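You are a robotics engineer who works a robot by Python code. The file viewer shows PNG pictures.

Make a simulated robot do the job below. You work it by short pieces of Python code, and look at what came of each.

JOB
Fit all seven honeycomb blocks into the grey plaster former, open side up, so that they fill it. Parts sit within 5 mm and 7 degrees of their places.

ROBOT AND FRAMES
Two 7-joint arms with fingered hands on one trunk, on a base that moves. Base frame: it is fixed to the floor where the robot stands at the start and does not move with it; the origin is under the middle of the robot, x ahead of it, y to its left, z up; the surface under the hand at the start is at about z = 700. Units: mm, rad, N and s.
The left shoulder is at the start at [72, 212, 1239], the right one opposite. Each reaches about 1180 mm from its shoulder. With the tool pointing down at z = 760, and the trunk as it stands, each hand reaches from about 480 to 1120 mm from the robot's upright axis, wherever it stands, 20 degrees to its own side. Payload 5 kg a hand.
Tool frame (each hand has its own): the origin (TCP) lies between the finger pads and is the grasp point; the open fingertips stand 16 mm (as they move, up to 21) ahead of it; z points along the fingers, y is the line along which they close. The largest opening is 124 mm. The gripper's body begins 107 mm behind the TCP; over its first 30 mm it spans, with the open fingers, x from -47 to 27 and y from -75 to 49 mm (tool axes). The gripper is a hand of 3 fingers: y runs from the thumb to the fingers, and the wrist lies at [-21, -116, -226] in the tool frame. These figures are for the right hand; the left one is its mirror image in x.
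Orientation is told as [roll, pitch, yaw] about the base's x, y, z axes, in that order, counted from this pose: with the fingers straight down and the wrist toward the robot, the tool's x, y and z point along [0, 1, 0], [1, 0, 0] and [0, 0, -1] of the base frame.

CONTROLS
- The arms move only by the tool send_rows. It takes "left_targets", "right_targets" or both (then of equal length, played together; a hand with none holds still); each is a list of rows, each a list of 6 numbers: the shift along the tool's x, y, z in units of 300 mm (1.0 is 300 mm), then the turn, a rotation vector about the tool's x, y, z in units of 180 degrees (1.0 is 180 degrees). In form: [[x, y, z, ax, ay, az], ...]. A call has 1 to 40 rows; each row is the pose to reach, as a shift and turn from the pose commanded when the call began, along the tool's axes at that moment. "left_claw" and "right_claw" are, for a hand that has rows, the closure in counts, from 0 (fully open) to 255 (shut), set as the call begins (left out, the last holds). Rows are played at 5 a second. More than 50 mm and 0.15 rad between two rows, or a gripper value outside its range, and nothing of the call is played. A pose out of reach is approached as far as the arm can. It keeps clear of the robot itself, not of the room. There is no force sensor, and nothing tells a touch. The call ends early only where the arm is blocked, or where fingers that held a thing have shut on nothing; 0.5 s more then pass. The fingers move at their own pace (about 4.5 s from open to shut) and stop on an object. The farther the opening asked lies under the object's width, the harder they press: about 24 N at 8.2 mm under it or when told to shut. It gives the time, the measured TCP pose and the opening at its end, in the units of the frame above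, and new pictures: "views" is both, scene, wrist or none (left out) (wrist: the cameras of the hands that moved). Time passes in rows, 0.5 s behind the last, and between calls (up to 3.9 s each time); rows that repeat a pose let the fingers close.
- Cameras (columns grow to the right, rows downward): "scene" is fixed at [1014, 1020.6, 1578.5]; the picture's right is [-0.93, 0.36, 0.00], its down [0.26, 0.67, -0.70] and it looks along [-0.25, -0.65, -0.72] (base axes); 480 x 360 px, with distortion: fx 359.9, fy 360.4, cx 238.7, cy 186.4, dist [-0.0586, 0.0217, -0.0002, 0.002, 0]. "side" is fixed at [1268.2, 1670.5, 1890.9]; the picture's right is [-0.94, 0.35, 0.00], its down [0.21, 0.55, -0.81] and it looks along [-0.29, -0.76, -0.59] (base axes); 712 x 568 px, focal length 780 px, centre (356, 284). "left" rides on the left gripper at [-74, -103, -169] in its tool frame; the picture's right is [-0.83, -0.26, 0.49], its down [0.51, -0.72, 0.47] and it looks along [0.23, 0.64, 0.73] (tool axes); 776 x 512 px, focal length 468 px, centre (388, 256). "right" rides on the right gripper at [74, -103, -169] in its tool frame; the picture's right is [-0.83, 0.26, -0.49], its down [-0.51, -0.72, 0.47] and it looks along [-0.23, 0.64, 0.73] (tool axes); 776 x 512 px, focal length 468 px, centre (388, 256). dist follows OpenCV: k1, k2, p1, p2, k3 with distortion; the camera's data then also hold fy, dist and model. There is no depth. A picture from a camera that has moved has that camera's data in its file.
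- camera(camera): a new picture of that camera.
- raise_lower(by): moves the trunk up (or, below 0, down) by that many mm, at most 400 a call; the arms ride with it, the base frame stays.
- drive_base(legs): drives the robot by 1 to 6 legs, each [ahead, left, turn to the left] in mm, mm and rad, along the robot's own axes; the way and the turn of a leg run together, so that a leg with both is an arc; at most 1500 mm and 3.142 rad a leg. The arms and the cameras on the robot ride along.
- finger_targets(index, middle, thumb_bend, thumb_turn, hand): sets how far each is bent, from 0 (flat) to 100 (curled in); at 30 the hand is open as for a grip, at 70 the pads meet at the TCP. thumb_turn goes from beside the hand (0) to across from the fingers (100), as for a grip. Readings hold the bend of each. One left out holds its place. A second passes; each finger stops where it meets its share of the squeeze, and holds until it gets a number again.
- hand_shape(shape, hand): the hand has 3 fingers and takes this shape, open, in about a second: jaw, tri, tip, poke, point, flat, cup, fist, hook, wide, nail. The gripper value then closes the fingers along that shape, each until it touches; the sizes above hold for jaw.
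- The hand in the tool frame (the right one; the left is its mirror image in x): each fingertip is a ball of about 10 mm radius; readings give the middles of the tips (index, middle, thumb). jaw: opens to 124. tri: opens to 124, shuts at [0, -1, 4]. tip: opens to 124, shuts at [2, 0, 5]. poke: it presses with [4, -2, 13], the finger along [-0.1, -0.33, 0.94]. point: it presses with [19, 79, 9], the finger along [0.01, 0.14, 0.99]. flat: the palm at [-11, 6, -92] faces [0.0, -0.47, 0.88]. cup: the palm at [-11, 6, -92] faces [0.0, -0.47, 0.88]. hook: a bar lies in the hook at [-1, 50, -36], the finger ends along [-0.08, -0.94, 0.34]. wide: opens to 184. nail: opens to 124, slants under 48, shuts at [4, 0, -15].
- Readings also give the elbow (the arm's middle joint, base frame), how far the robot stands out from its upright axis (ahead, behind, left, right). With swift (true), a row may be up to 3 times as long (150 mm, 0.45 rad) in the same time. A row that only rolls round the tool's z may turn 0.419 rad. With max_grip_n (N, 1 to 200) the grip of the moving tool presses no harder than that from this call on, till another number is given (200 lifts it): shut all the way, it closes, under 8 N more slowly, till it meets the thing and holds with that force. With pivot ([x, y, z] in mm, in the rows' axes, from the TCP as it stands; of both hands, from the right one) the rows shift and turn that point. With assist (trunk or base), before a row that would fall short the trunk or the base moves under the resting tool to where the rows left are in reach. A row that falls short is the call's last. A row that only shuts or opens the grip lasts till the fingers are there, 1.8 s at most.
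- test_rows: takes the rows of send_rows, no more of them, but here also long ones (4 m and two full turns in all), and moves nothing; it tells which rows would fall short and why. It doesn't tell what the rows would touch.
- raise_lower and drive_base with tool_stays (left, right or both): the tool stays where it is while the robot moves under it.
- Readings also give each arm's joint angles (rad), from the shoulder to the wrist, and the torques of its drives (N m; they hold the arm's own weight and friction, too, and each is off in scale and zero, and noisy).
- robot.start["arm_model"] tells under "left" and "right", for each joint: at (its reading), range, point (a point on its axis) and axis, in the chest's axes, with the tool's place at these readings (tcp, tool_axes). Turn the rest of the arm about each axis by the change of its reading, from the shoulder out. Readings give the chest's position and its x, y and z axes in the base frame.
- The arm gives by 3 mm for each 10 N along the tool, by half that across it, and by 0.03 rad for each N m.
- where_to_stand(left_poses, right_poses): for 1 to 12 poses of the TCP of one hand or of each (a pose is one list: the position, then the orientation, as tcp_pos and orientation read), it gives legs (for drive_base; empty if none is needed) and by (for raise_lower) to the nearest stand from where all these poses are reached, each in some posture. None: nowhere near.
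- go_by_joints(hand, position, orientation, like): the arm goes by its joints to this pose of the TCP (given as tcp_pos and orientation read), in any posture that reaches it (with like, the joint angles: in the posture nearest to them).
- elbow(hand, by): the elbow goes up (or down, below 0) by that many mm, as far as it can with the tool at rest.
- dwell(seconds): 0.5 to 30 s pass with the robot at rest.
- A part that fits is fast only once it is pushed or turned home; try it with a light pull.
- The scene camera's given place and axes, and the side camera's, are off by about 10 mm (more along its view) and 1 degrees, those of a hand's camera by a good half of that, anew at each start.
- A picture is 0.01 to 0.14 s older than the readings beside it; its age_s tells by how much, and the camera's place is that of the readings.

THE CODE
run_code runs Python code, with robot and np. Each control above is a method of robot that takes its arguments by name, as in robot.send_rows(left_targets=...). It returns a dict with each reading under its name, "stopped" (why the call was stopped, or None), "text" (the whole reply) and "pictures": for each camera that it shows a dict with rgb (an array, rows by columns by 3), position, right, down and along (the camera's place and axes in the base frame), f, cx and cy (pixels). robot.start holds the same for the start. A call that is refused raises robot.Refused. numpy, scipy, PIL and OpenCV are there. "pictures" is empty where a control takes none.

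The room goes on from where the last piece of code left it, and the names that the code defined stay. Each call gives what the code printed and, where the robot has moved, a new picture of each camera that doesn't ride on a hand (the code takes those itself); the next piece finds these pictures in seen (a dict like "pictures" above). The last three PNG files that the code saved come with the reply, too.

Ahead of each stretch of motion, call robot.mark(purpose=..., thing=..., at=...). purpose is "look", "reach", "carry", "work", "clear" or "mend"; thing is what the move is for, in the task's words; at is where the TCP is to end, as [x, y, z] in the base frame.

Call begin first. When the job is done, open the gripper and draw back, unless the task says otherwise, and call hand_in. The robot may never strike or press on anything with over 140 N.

Request:
begin()

```text
The code runs in /workdir/runs/start0.
t: 0.0
left_tcp_pos: [490.5, 436.9, 1012.4]
left_orientation: [0.0, 0.001, -0.001]
left_finger_gap: 123.5
left_shape: jaw
left_bend: [30.0, 30.0, 30.0, 97.0]
left_fingertips: [[-9.1, 70.2, 4.1], [16.1, 71.4, 4.5], [-0.6, -72.3, 1.8]]
left_joint angles: [0.15, 1.058, 0.62, 2.429, 1.079, -1.527, 0.494]
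left_joint torques: [12.73, 24.34, 15.74, 2.34, -0.36, 1.26, -0.15]
left_elbow: [33.1, 638.3, 1024.9]
right_tcp_pos: [597.1, -73.8, 929.3]
right_orientation: [-0.001, 0.0, 0.0]
right_finger_gap: 123.7
right_shape: jaw
right_bend: [30.0, 30.0, 30.0, 97.0]
right_fingertips: [[9.5, 70.4, 4.3], [-17.1, 72.5, 4.7], [-0.3, -71.7, 2.4]]
right_joint angles: [0.819, 0.112, -0.375, 2.323, -0.01, -2.002, 0.386]
right_joint torques: [24.62, -1.18, 1.19, 13.85, -0.32, 1.17, 0.26]
right_elbow: [263.4, -249.5, 802.8]
trunk travel left (down, up): [-433.0, 130.0]
robot x, y, heading: [-1.9, -0.7, -0.0]
stands out: [692.0, 260.0, 733.0, 331.0]
chest position: [54.6, 0.1, 1249.0]
chest axes: [[0.8895, 0.0, -0.457], [0.0, 1.0, 0.0], [0.457, 0.0, 0.8895]]
at 0 s; pictures: scene, side
```

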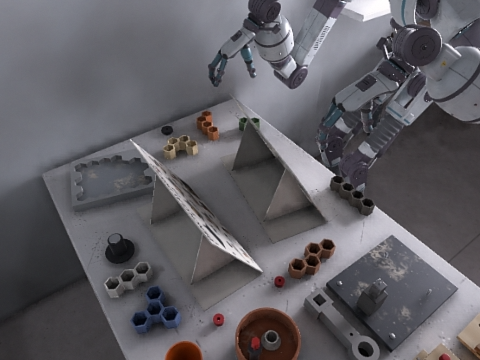

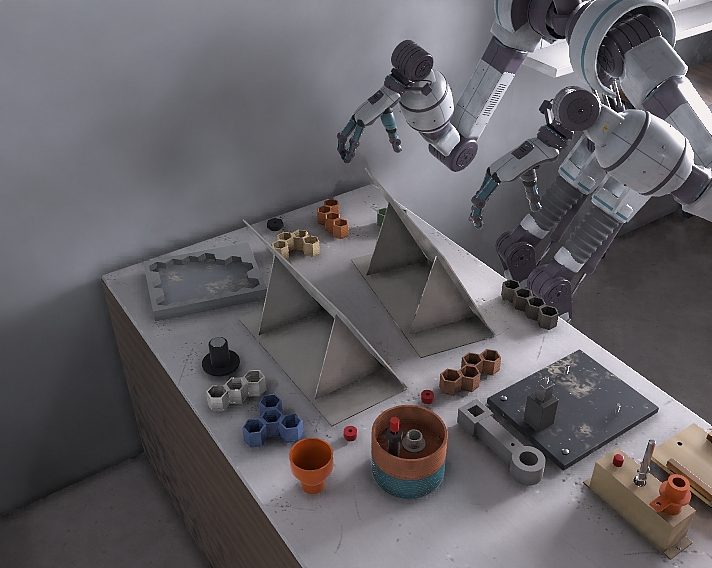

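```python
import numpy as np, cv2, json
from PIL import Image
print(robot.start.keys())
for k,v in robot.start['pictures'].items():
    print(k,{a:b for a,b in v.items() if a!='rgb'})
P={}
for c in ['scene','side','left','right']:
    r=robot.camera(camera=c)
    P[c]=r['pictures'][c]
    print(c,{a:b for a,b in P[c].items() if a!='rgb'})
    Image.fromarray(P[c]['rgb']).save(f'{c}0.png')
Image.fromarray(P['side']['rgb']).resize((1424,1136),Image.LANCZOS).save('side0x.png')
print(robot.start['arm_model'])
```

```text
dict_keys(['stopped', 'text', 't', 'left_tcp_pos', 'left_orientation', 'left_finger_gap', 'left_shape', 'left_bend', 'left_fingertips', 'left_joint angles', 'left_joint torques', 'left_elbow', 'right_tcp_pos', 'right_orientation', 'right_finger_gap', 'right_shape', 'right_bend', 'right_fingertips', 'right_joint angles', 'right_joint torques', 'right_elbow', 'trunk travel left (down, up)', 'robot x, y, heading', 'stands out', 'chest position', 'chest axes', 'pictures', 'arm_model'])
scene {'position': array([1014. , 1020.6, 1578.5]), 'right': array([-0.9329,  0.3601,  0.    ]), 'down': array([ 0.2577,  0.6675, -0.6987]), 'along': array([-0.2516, -0.6518, -0.7155]), 'f': 359.9, 'cx': 238.7, 'cy': 186.4, 'fy': 360.4, 'dist': array([-0.0586,  0.0217, -0.0002,  0.002 ,  0.    ]), 'model': 'radial', 'age_s': 0.053}
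right {'position': array([4.9320e+02, 1.0000e+00, 1.0988e+03]), 'right': array([ 0.2621, -0.8297,  0.4929]), 'down': array([-0.7215, -0.5078, -0.4709]), 'along': array([ 0.6409, -0.2322, -0.7317]), 'f': 468.3, 'cx': 388.0, 'cy': 256.0, 'age_s': 0.037}
left {'position': array([ 386.7,  362.6, 1182.5]), 'right': array([-0.2613, -0.8312, -0.4907]), 'down': array([-0.7218,  0.5058, -0.4724]), 'along': array([ 0.6409,  0.2308, -0.7321]), 'f': 468.3, 'cx': 388.0, 'cy': 256.0, 'age_s': 0.052}
side {'position': array([1268.2, 1670.5, 1890.9]), 'right': array([-0.9356,  0.3529,  0.    ]), 'down': array([ 0.2073,  0.5497, -0.8092]), 'along': array([-0.2856, -0.7571, -0.5875]), 'f': 780.3, 'cx': 356.0, 'cy': 284.0, 'age_s': 0.022}
scene {'position': array([1014. , 1020.6, 1578.5]), 'right': array([-0.9329,  0.3601,  0.    ]), 'down': array([ 0.2577,  0.6675, -0.6987]), 'along': array([-0.2516, -0.6518, -0.7155]), 'f': 359.9, 'cx': 238.7, 'cy': 186.4, 'fy': 360.4, 'dist': array([-0.0586,  0.0217, -0.0002,  0.002 ,  0.    ]), 'model': 'radial', 'age_s': 0.053}
side {'position': array([1268.2, 1670.5, 1890.9]), 'right': array([-0.9356,  0.3529,  0.    ]), 'down': array([ 0.2073,  0.5497, -0.8092]), 'along': array([-0.2856, -0.7571, -0.5875]), 'f': 780.3, 'cx': 356.0, 'cy': 284.0, 'age_s': 0.022}
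left {'position': array([ 386.7,  362.6, 1182.5]), 'right': array([-0.2613, -0.8312, -0.4907]), 'down': array([-0.7218,  0.5058, -0.4724]), 'along': array([ 0.6409,  0.2308, -0.7321]), 'f': 468.3, 'cx': 388.0, 'cy': 256.0, 'age_s': 0.052}
right {'position': array([4.9320e+02, 1.0000e+00, 1.0988e+03]), 'right': array([ 0.2621, -0.8297,  0.4929]), 'down': array([-0.7215, -0.5078, -0.4709]), 'along': array([ 0.6409, -0.2322, -0.7317]), 'f': 468.3, 'cx': 388.0, 'cy': 256.0, 'age_s': 0.037}
{'left': {'at': [0.14957, 1.05837, 0.61977, 2.42897, 1.07792, -1.52804, 0.49358], 'range': [[-1.15192, 2.96706], [-0.40143, 2.56563], [-2.56563, 2.56563], [0.03491, 2.51327], [-2.86234, 2.86234], [-2.00713, 2.00713], [-3.00197, 3.00197]], 'point': [[20.0, 127.9, 0.0], [20.0, 211.7, 0.0], [30.5, 336.8, -69.6], [81.2, 638.9, -209.6], [162.3, 600.2, -94.8], [288.9, 458.1, 137.5], [338.4, 458.1, 113.5]], 'axis': [[0.0, -1.0, 0.0], [0.9888, 0.0, 0.1491], [-0.0731, -0.8716, 0.4848], [0.6801, -0.3991, -0.615], [-0.4217, 0.4733, -0.7734], [-0.2066, -0.8807, -0.4263], [-0.9001, 0.0003, 0.4356]], 'slides': [False, False, False, False, False, False, False], 'tcp': [494.9, 436.7, -10.3], 'tool_axes': [[0.0003, 1.0, -0.0001], [0.8896, -0.0002, 0.4567], [0.4567, -0.0002, -0.8896]]}, 'right': {'at': [0.81926, 0.11188, -0.37525, 2.32251, -0.01047, -2.00242, 0.38659], 'range': [[-1.15192, 2.96706], [-0.40143, 2.56563], [-2.56563, 2.56563], [0.03491, 2.51327], [-2.86234, 2.86234], [-2.00713, 2.00713], [-3.00197, 3.00197]], 'point': [[20.0, -128.0, 0.0], [20.0, -211.7, 0.0], [124.2, -227.8, -97.4], [391.3, -252.1, -301.2], [425.2, -197.7, -170.2], [422.2, -94.9, 111.9], [471.7, -94.9, 88.0]], 'axis': [[0.0, -1.0, 0.0], [-0.6827, 0.0, -0.7307], [0.7261, -0.1117, -0.6784], [0.1743, -0.9246, 0.3388], [-0.01, 0.3424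, 0.9395], [0.164, -0.9263, 0.3393], [0.9001, -0.0001, -0.4356]], 'slides': [False, False, False, False, False, False, False], 'tcp': [628.2, -73.6, -35.8], 'tool_axes': [[0.0002, 1.0, 0.0001], [0.8896, -0.0002, 0.4567], [0.4567, 0.0, -0.8896]]}}
at 0 s; pictures: left0.png, right0.png, side0x.png
```

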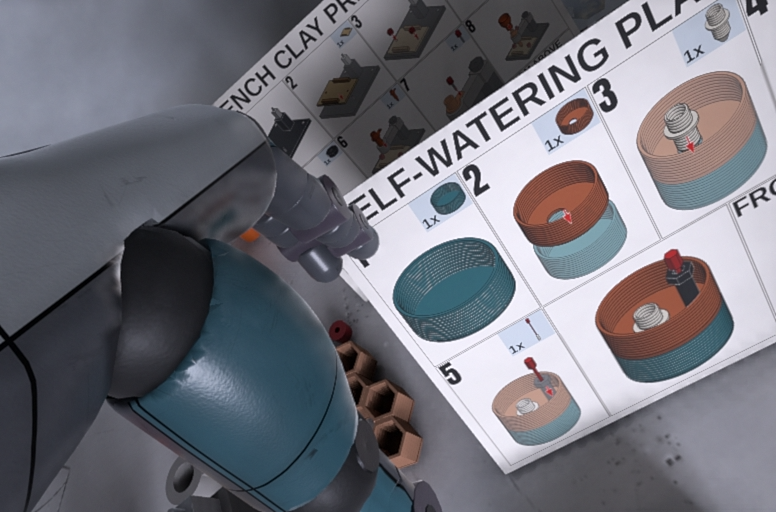

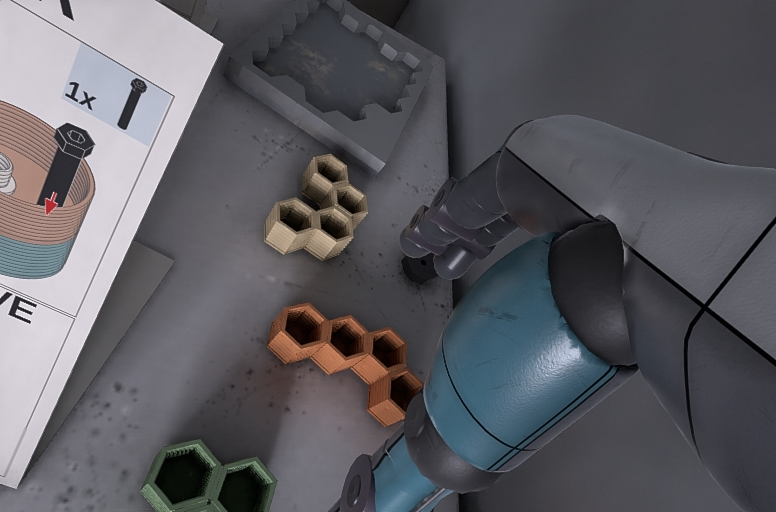

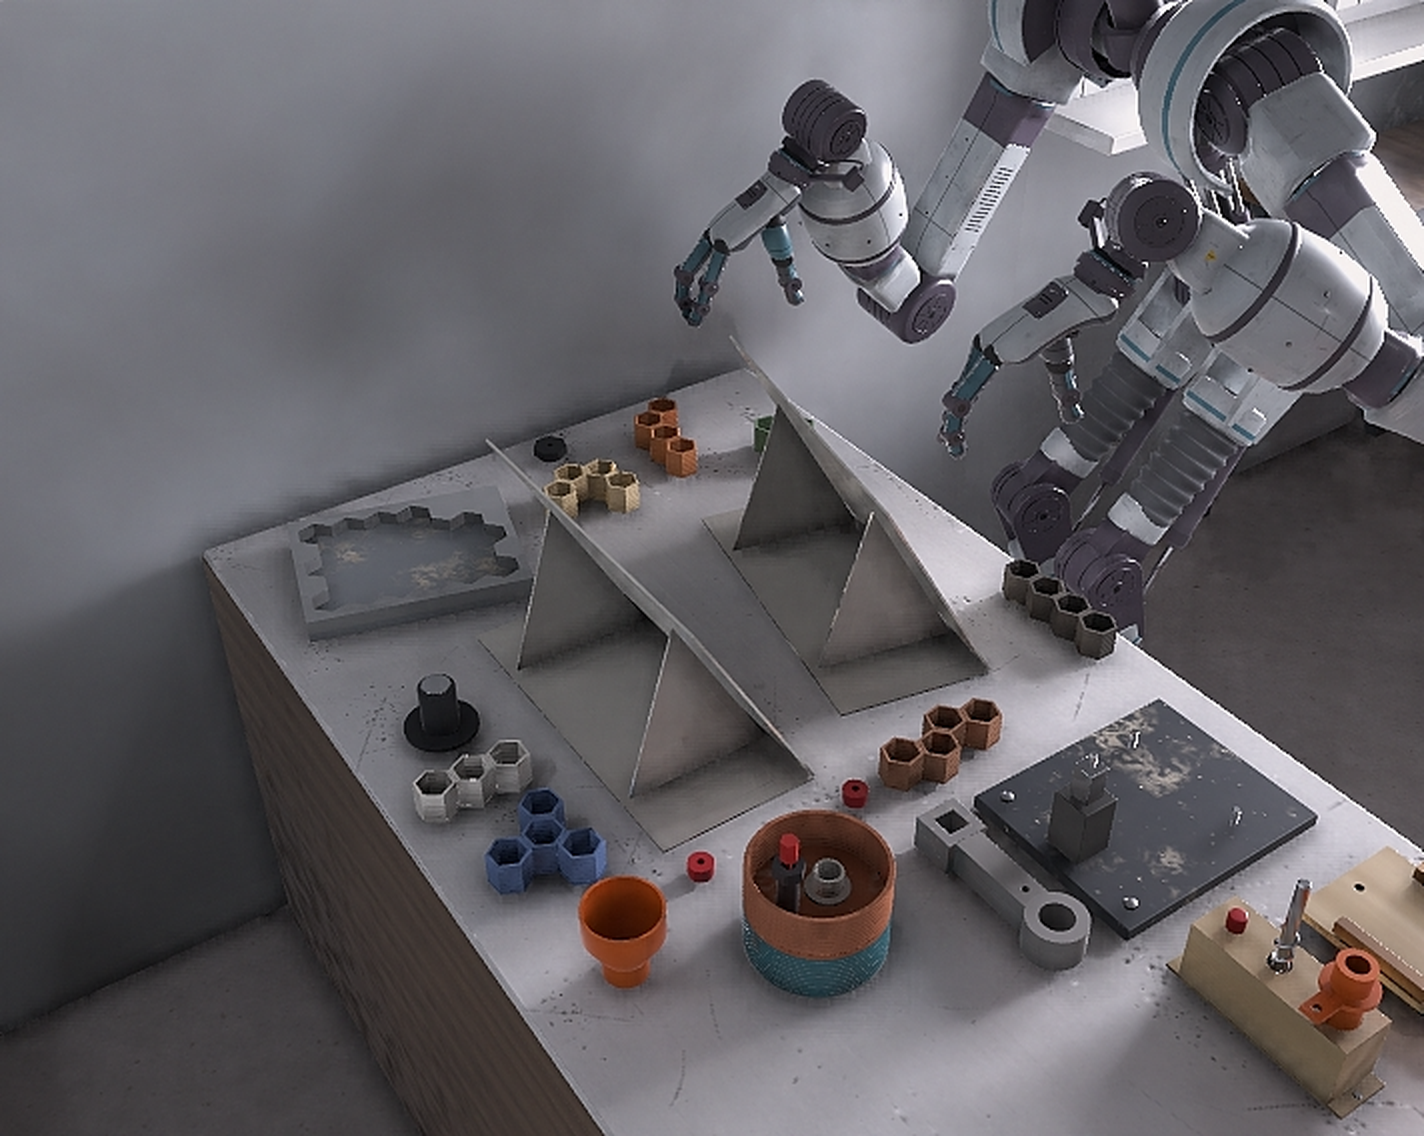

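```python
def proj(p,X):
    X=np.asarray(X,float); d=X-p['position']
    x=d@p['right'];y=d@p['down'];z=d@p['along']
    x=x/z;y=y/z
    if 'dist' in p:
        k1,k2,p1,p2,k3=p['dist'];r2=x*x+y*y
        s=1+k1*r2+k2*r2*r2+k3*r2**3
        x,y=x*s+2*p1*x*y+p2*(r2+2*x*x),y*s+p1*(r2+2*y*y)+2*p2*x*y
    return np.stack([p['f']*x+p['cx'],p.get('fy',p['f'])*y+p['cy']],-1)
def ray(p,uv):
    uv=np.asarray(uv,float)
    x=(uv[...,0]-p['cx'])/p['f'];y=(uv[...,1]-p['cy'])/p.get('fy',p['f'])
    if 'dist' in p:
        K=np.array([[p['f'],0,p['cx']],[0,p['fy'],p['cy']],[0,0,1]])
        q=cv2.undistortPoints(uv.reshape(-1,1,2),K,np.array(p['dist'])).reshape(uv.shape)
        x,y=q[...,0],q[...,1]
    d=x[...,None]*p['right']+y[...,None]*p['down']+p['along']
    return d/np.linalg.norm(d,axis=-1,keepdims=True)
def onz(p,uv,z):
    d=ray(p,uv);t=(z-p['position'][2])/d[...,2]
    return p['position']+d*t[...,None]
def tri(obs):
    A=np.zeros((3,3));b=np.zeros(3)
    for p,uv in obs:
        d=ray(p,uv);M=np.eye(3)-np.outer(d,d);A+=M;b+=M@p['position']
    X=np.linalg.solve(A,b)
    return X,[np.round(proj(p,X)-np.array(uv),1) for p,uv in obs]
def ortho(p,x0,x1,y0,y1,z,s=1.0,grid=50,gamma=1.0):
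    # up = +x, left = +y
    H=int((x1-x0)*s);W=int((y1-y0)*s)
    xs=x1-(np.arange(H)+.5)/s;ys=y1-(np.arange(W)+.5)/s
    X=np.stack([np.repeat(xs[:,None],W,1),np.repeat(ys[None,:],H,0),np.full((H,W),float(z))],-1)
    uv=proj(p,X).astype(np.float32)
    im=cv2.remap(p['rgb'],uv[...,0],uv[...,1],cv2.INTER_CUBIC)
    if gamma!=1: im=(255*(im/255.)**gamma).astype(np.uint8)
    im=np.ascontiguousarray(im)
    if grid:
        for gx in np.arange(np.ceil(x0/grid)*grid,x1,grid):
            r=int((x1-gx)*s);cv2.line(im,(0,r),(8,r),(255,255,0),1);cv2.putText(im,str(int(gx)),(10,r+4),0,.4,(255,255,0),1)
            for gy in np.arange(np.ceil(y0/grid)*grid,y1,grid):
                c=int((y1-gy)*s);cv2.circle(im,(c,r),1,(255,255,0),-1)
        for gy in np.arange(np.ceil(y0/grid)*grid,y1,grid):
            c=int((y1-gy)*s);cv2.putText(im,str(int(gy)),(c-14,12),0,.4,(255,255,0),1)
    return im
def crop(p,u0,u1,v0,v1,s,gamma=1.0,tick=10):
    im=p['rgb'] if isinstance(p,dict) else p
    im=cv2.resize(im[v0:v1,u0:u1],None,fx=s,fy=s,interpolation=cv2.INTER_CUBIC)
    if gamma!=1: im=(255*(im/255.)**gamma).astype(np.uint8)
    im=np.ascontiguousarray(im)
    if tick:
        for u in range(int(np.ceil(u0/tick))*tick,u1,tick):
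            c=int((u-u0+.5)*s);cv2.line(im,(c,0),(c,6),(255,255,0),1);cv2.putText(im,str(u),(c-12,18),0,.38,(255,255,0),1)
        for v in range(int(np.ceil(v0/tick))*tick,v1,tick):
            c=int((v-v0+.5)*s);cv2.line(im,(0,c),(6,c),(255,255,0),1);cv2.putText(im,str(v),(8,c+4),0,.38,(255,255,0),1)
    return im
def save(im,n): Image.fromarray(im).save(n)
P0=dict(P)
save(ortho(P['side'],300,1350,-600,1000,720,0.9),'o_side.png')
save(crop(P['side'],135,275,232,327,9,.8),'c1.png')
save(crop(P['right'],215,455,0,185,5,.7),'c2.png')
```

```text
at 0 s; pictures: o_side.png, c1.png, c2.png
```

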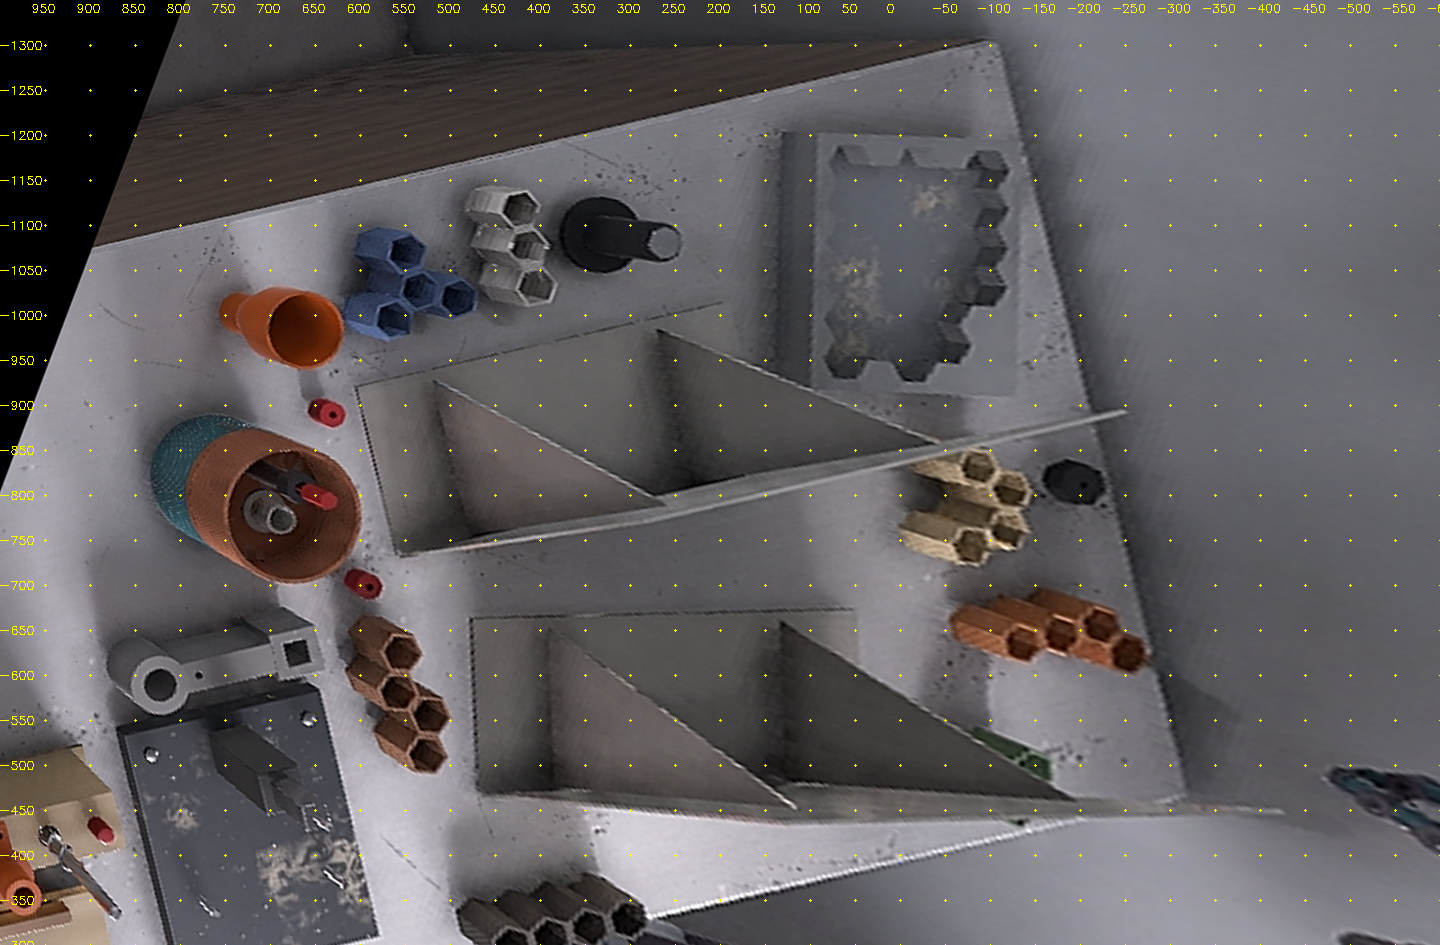

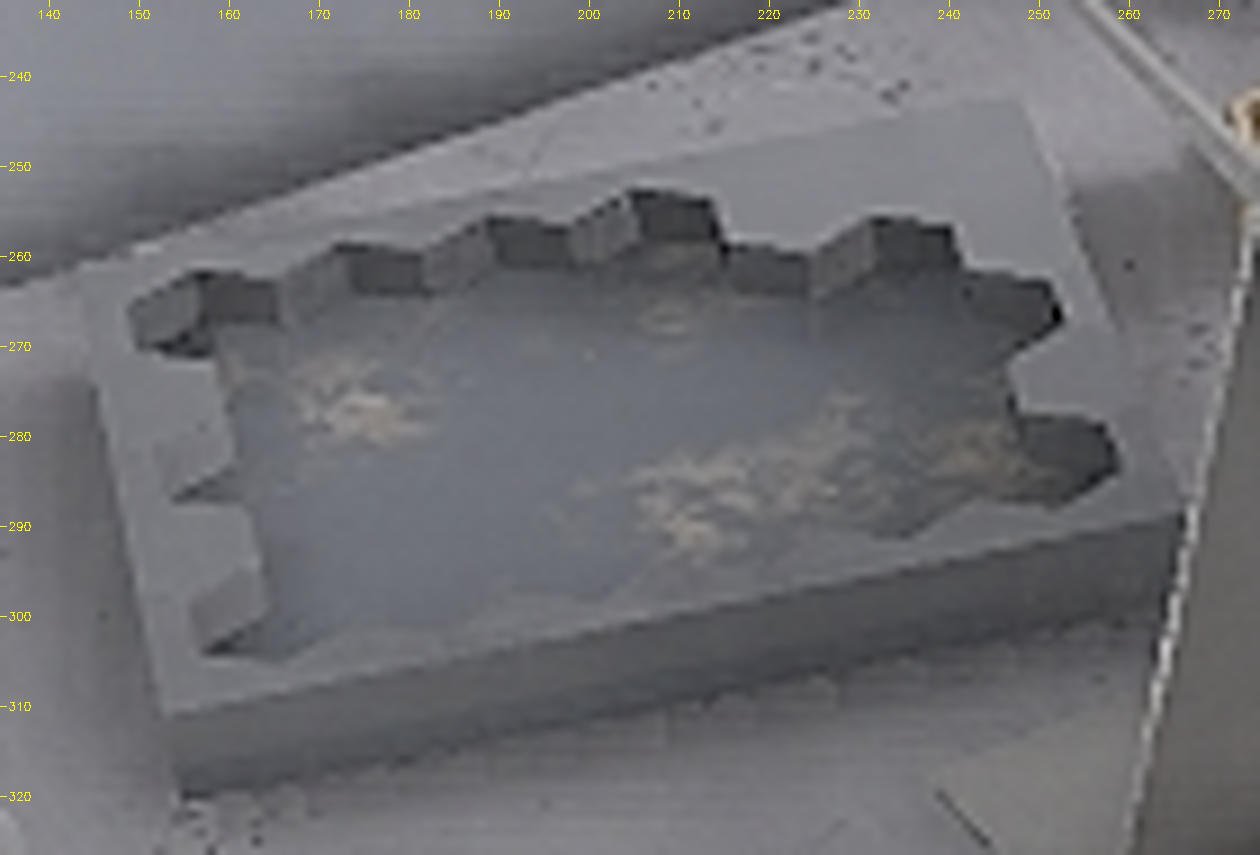

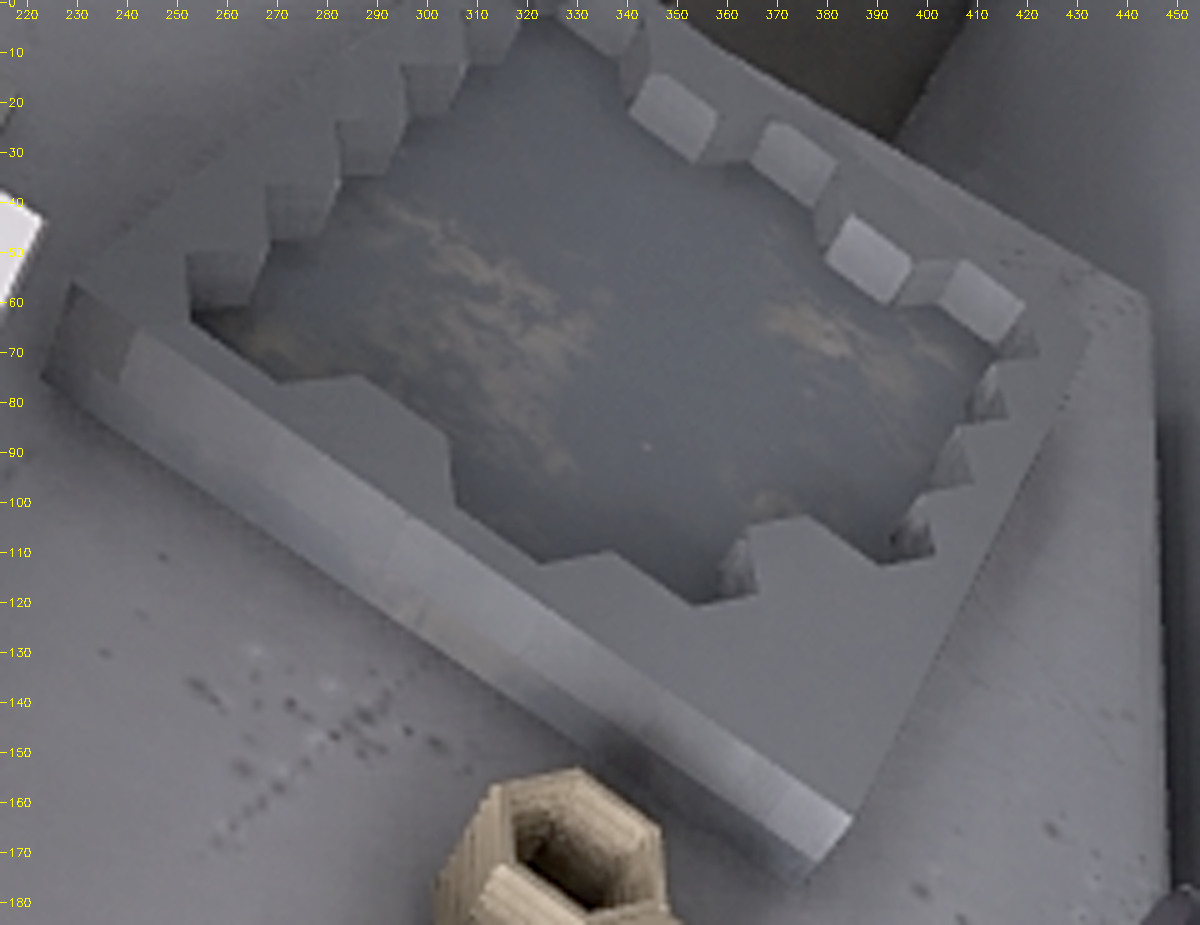

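```python
S,C,R0,L0=P0['side'],P0['scene'],P0['right'],P0['left']
print(tri([(S,(266.5,288.5)),(R0,(229.5,56))]))
print(tri([(S,(247.5,242.5)),(R0,(385,163))]))
print(tri([(S,(102,276.5)),(R0,(444.5,58.5))]))
print(tri([(S,(365,168)),(R0,(224,43))]))
save(crop(C,55,275,95,220,6,.8),'c1.png')
save(crop(S,255,415,185,270,9,.8),'c2.png')
save(crop(R0,130,450,140,512,3,.8,20),'c3.png')
```

```text
(array([926.38491207, 135.13080479, 746.9962898 ]), [array([-0.2, -0.1]), array([-0.6,  0.2])])
(array([919.3276731 , -69.28326805, 753.34823651]), [array([0.9, 1. ]), array([ 2.8, -1.2])])
(array([1300.38382801,  -99.76195834,  713.62179625]), [array([1.4, 2.2]), array([ 3.5, -1.7])])
(array([634.50944682,  49.2490128 , 985.37288564]), [array([-0.7, -0.5]), array([-5.9,  2.3])])
at 0 s; pictures: c1.png, c2.png, c3.png
```

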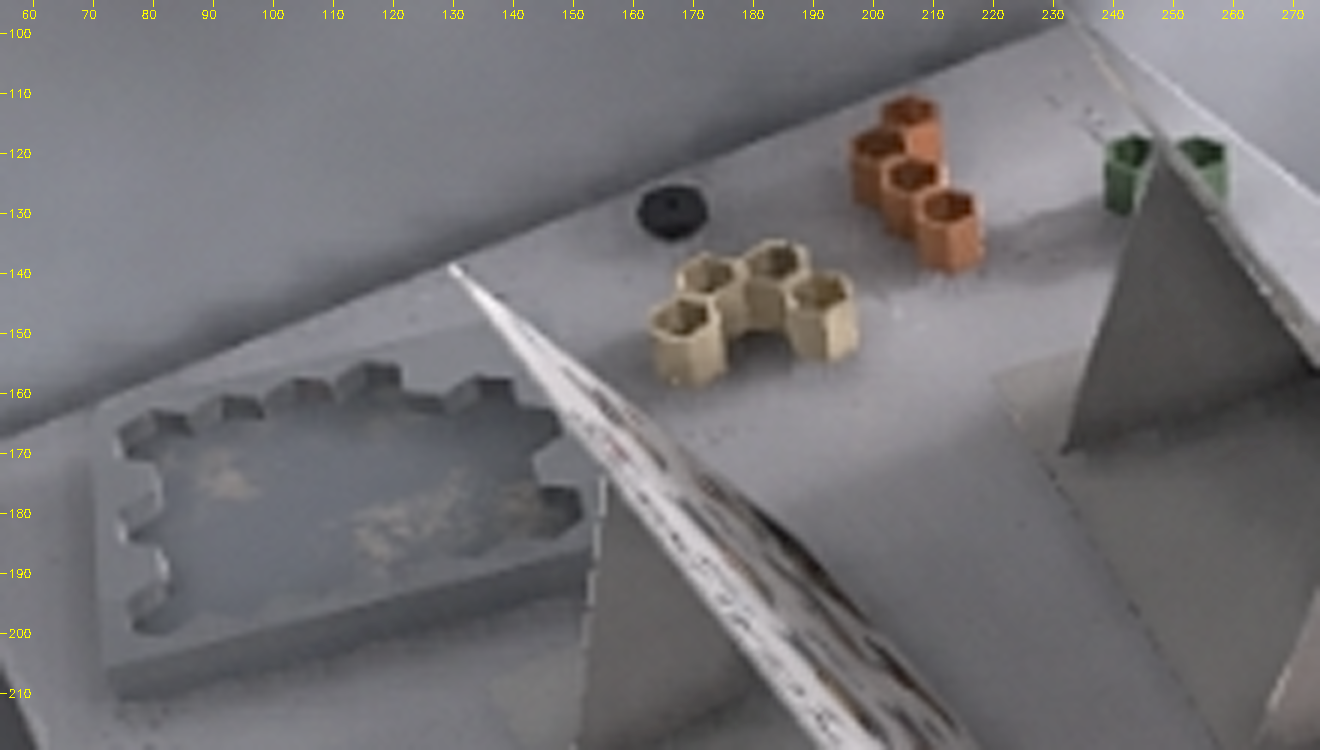

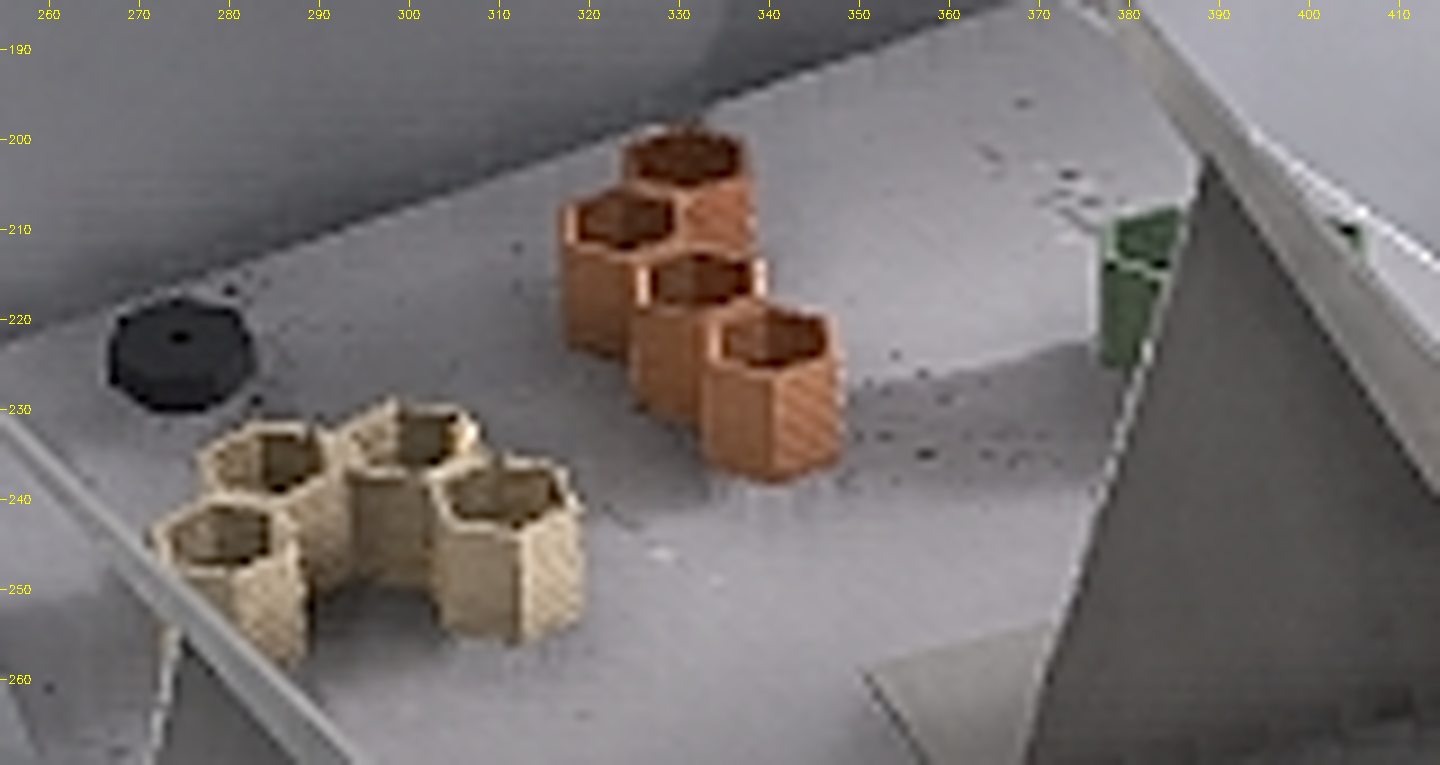

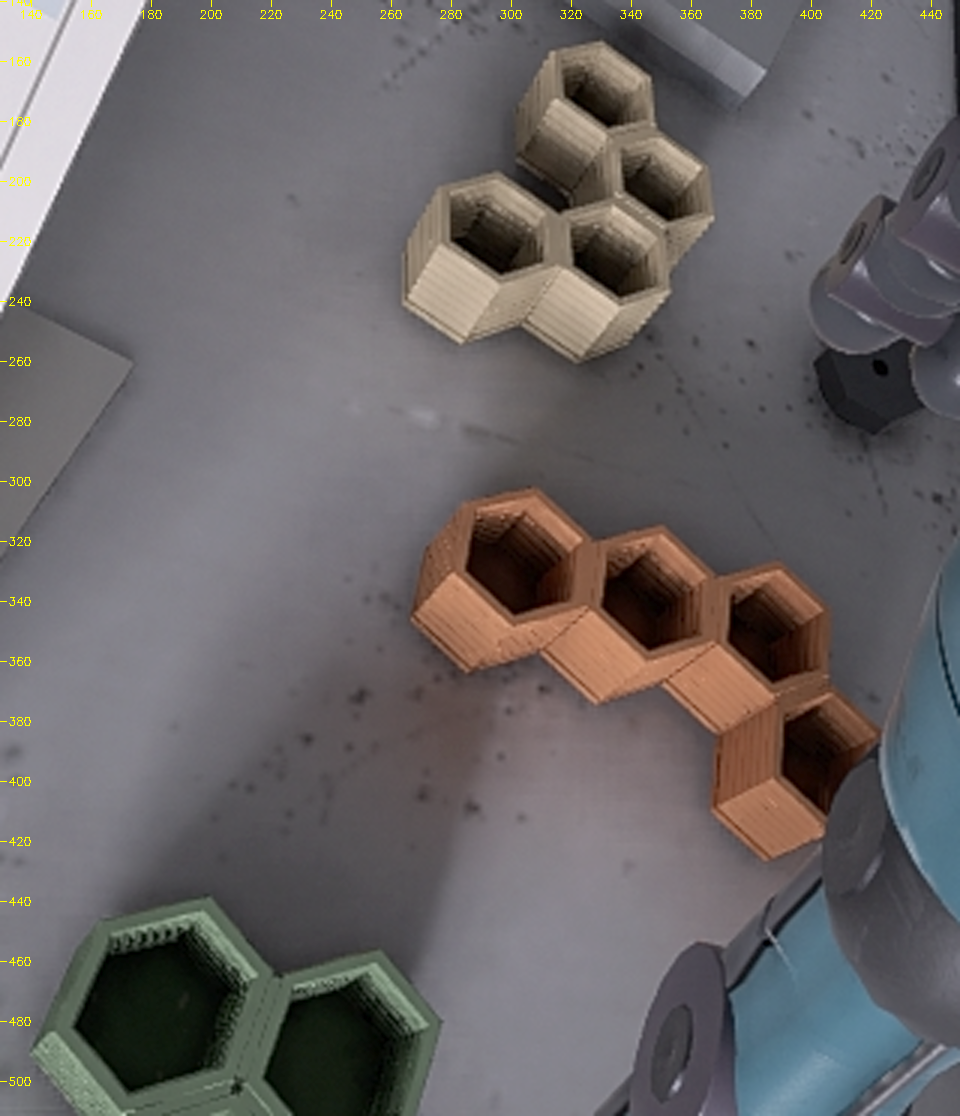

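```python
save(np.hstack([crop(S,195,315,355,455,7,.8),crop(S,430,570,272,400,7,.8)[:700,:]]) if False else crop(S,195,345,330,460,8,.8),'c1.png')
save(crop(S,410,580,270,410,8,.7),'c2.png')
a=ortho(R0,890,1240,-110,180,750,2.5,gamma=.7);b=ortho(S,890,1240,-110,180,750,2.5,gamma=.8)
save(np.hstack([a,b]),'c3.png')
```

```text
at 0 s; pictures: c1.png, c2.png, c3.png
```

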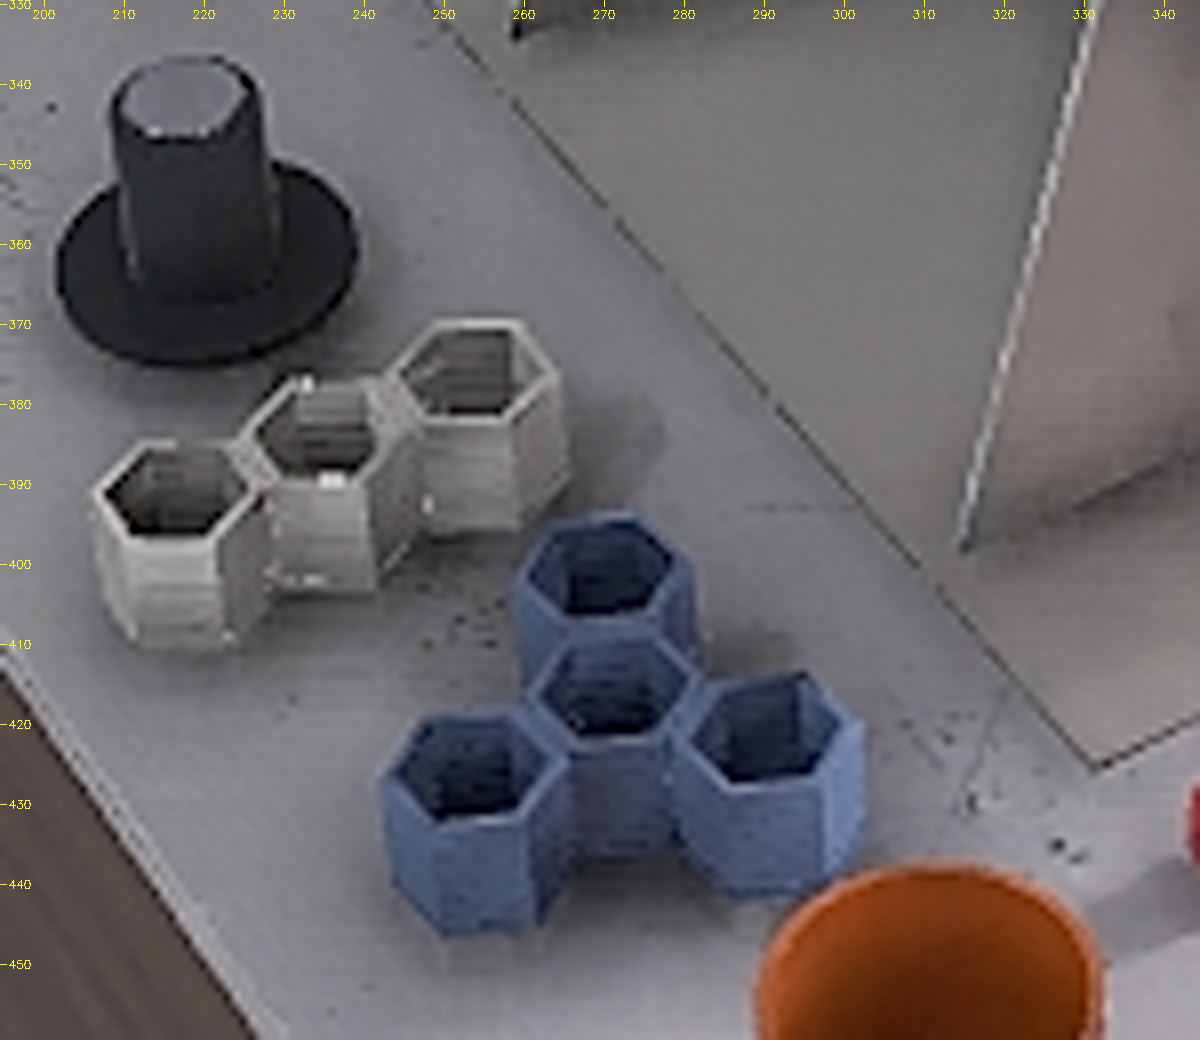

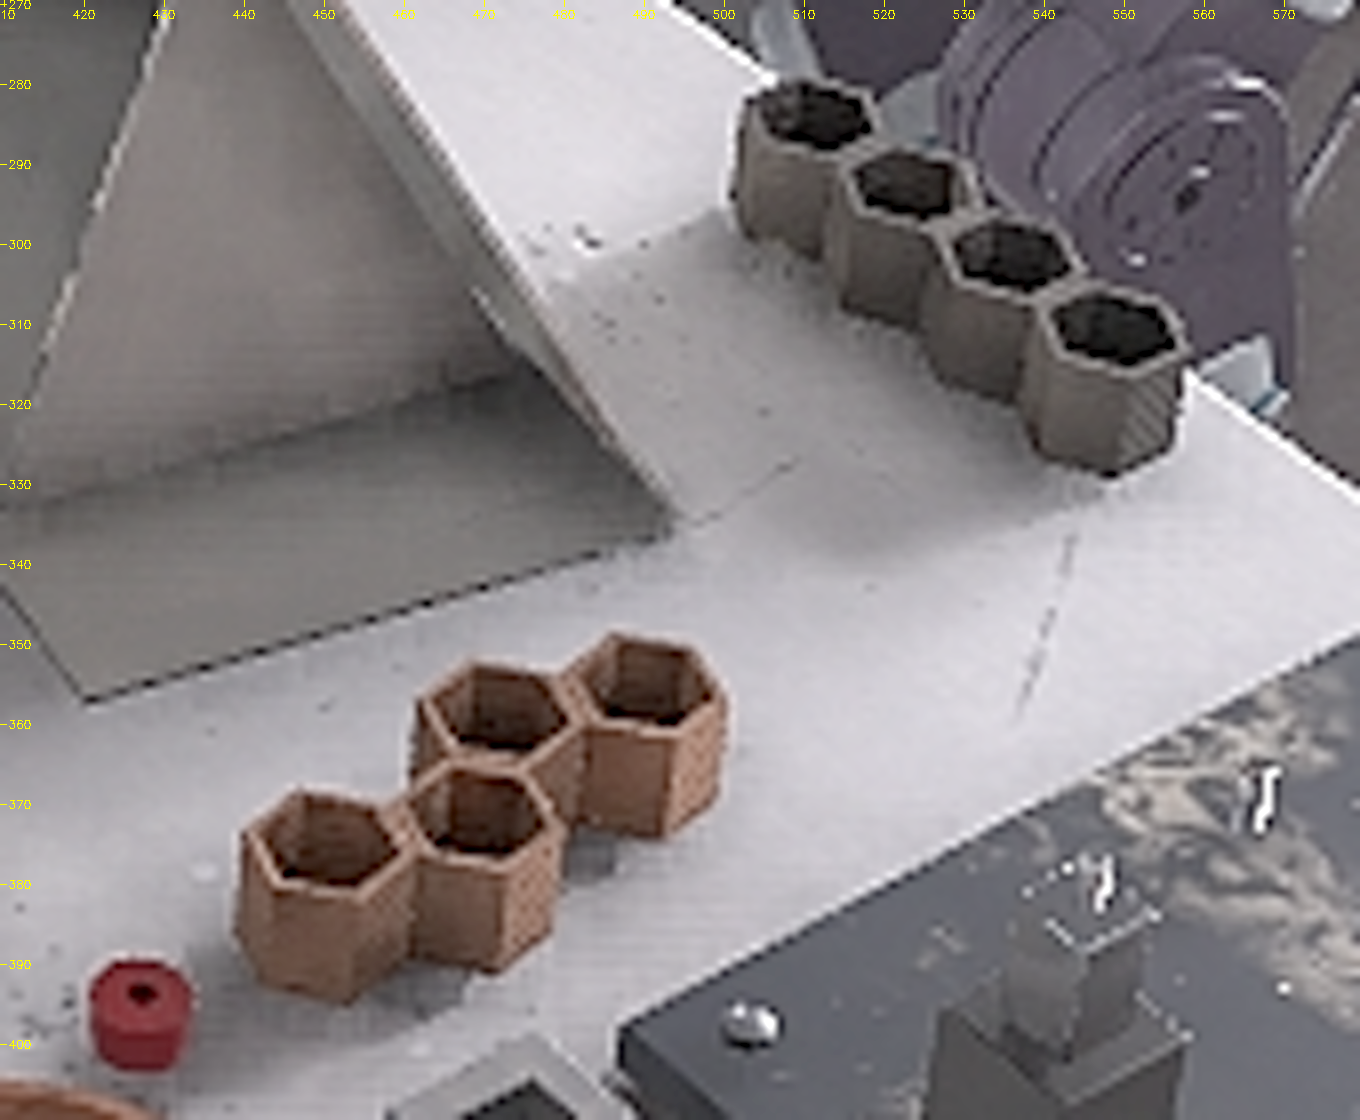

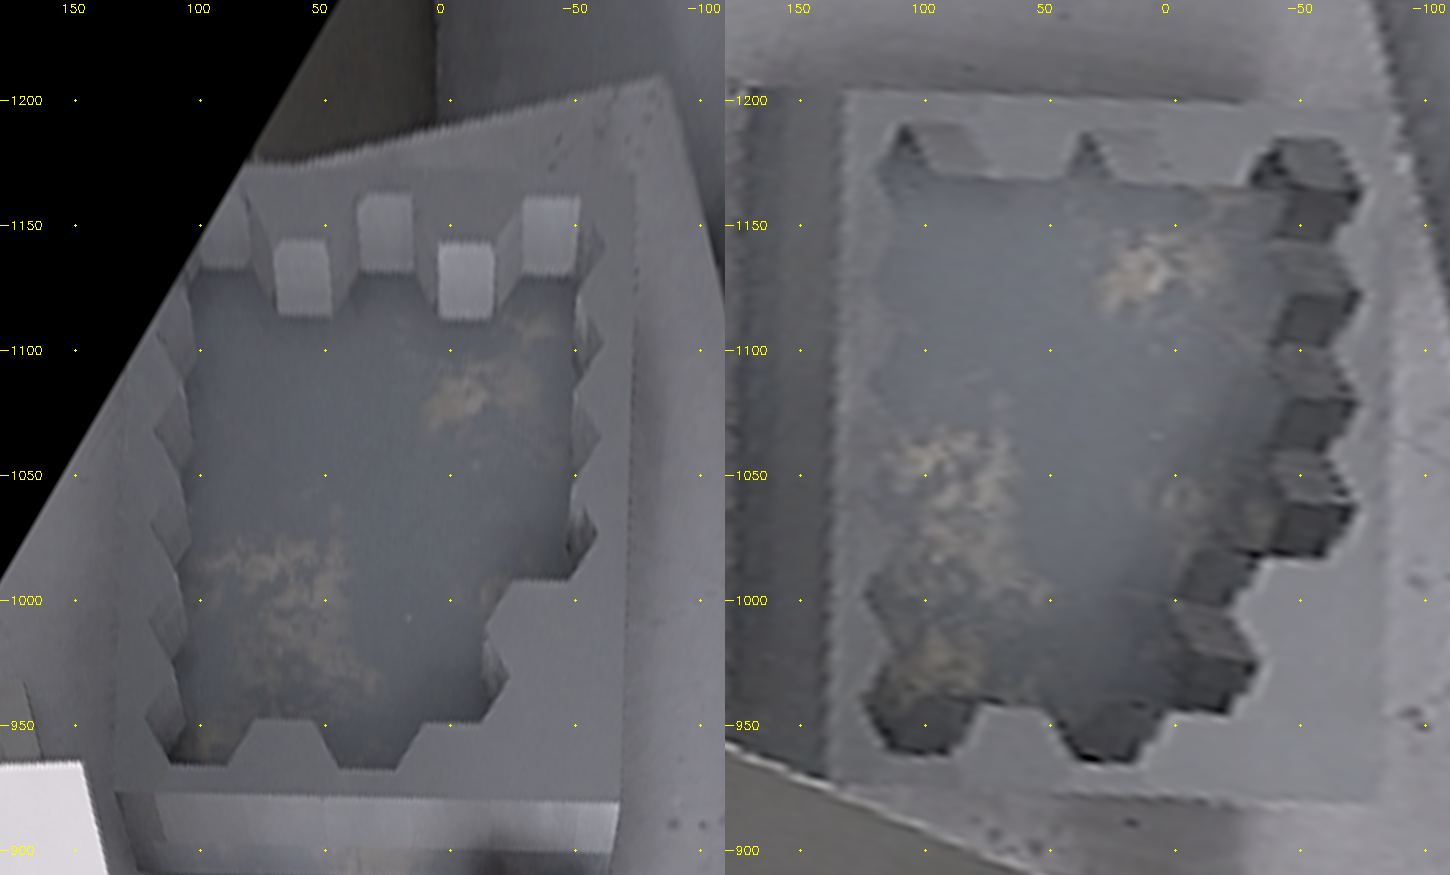

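```python
save(crop(C,90,290,220,360,7,.8),'c1.png')
save(crop(C,250,400,160,310,7,.7),'c2.png')
save(crop(L0,300,540,280,500,5,.7,20),'c3.png')
```

```text
at 0 s; pictures: c1.png, c2.png, c3.png
```

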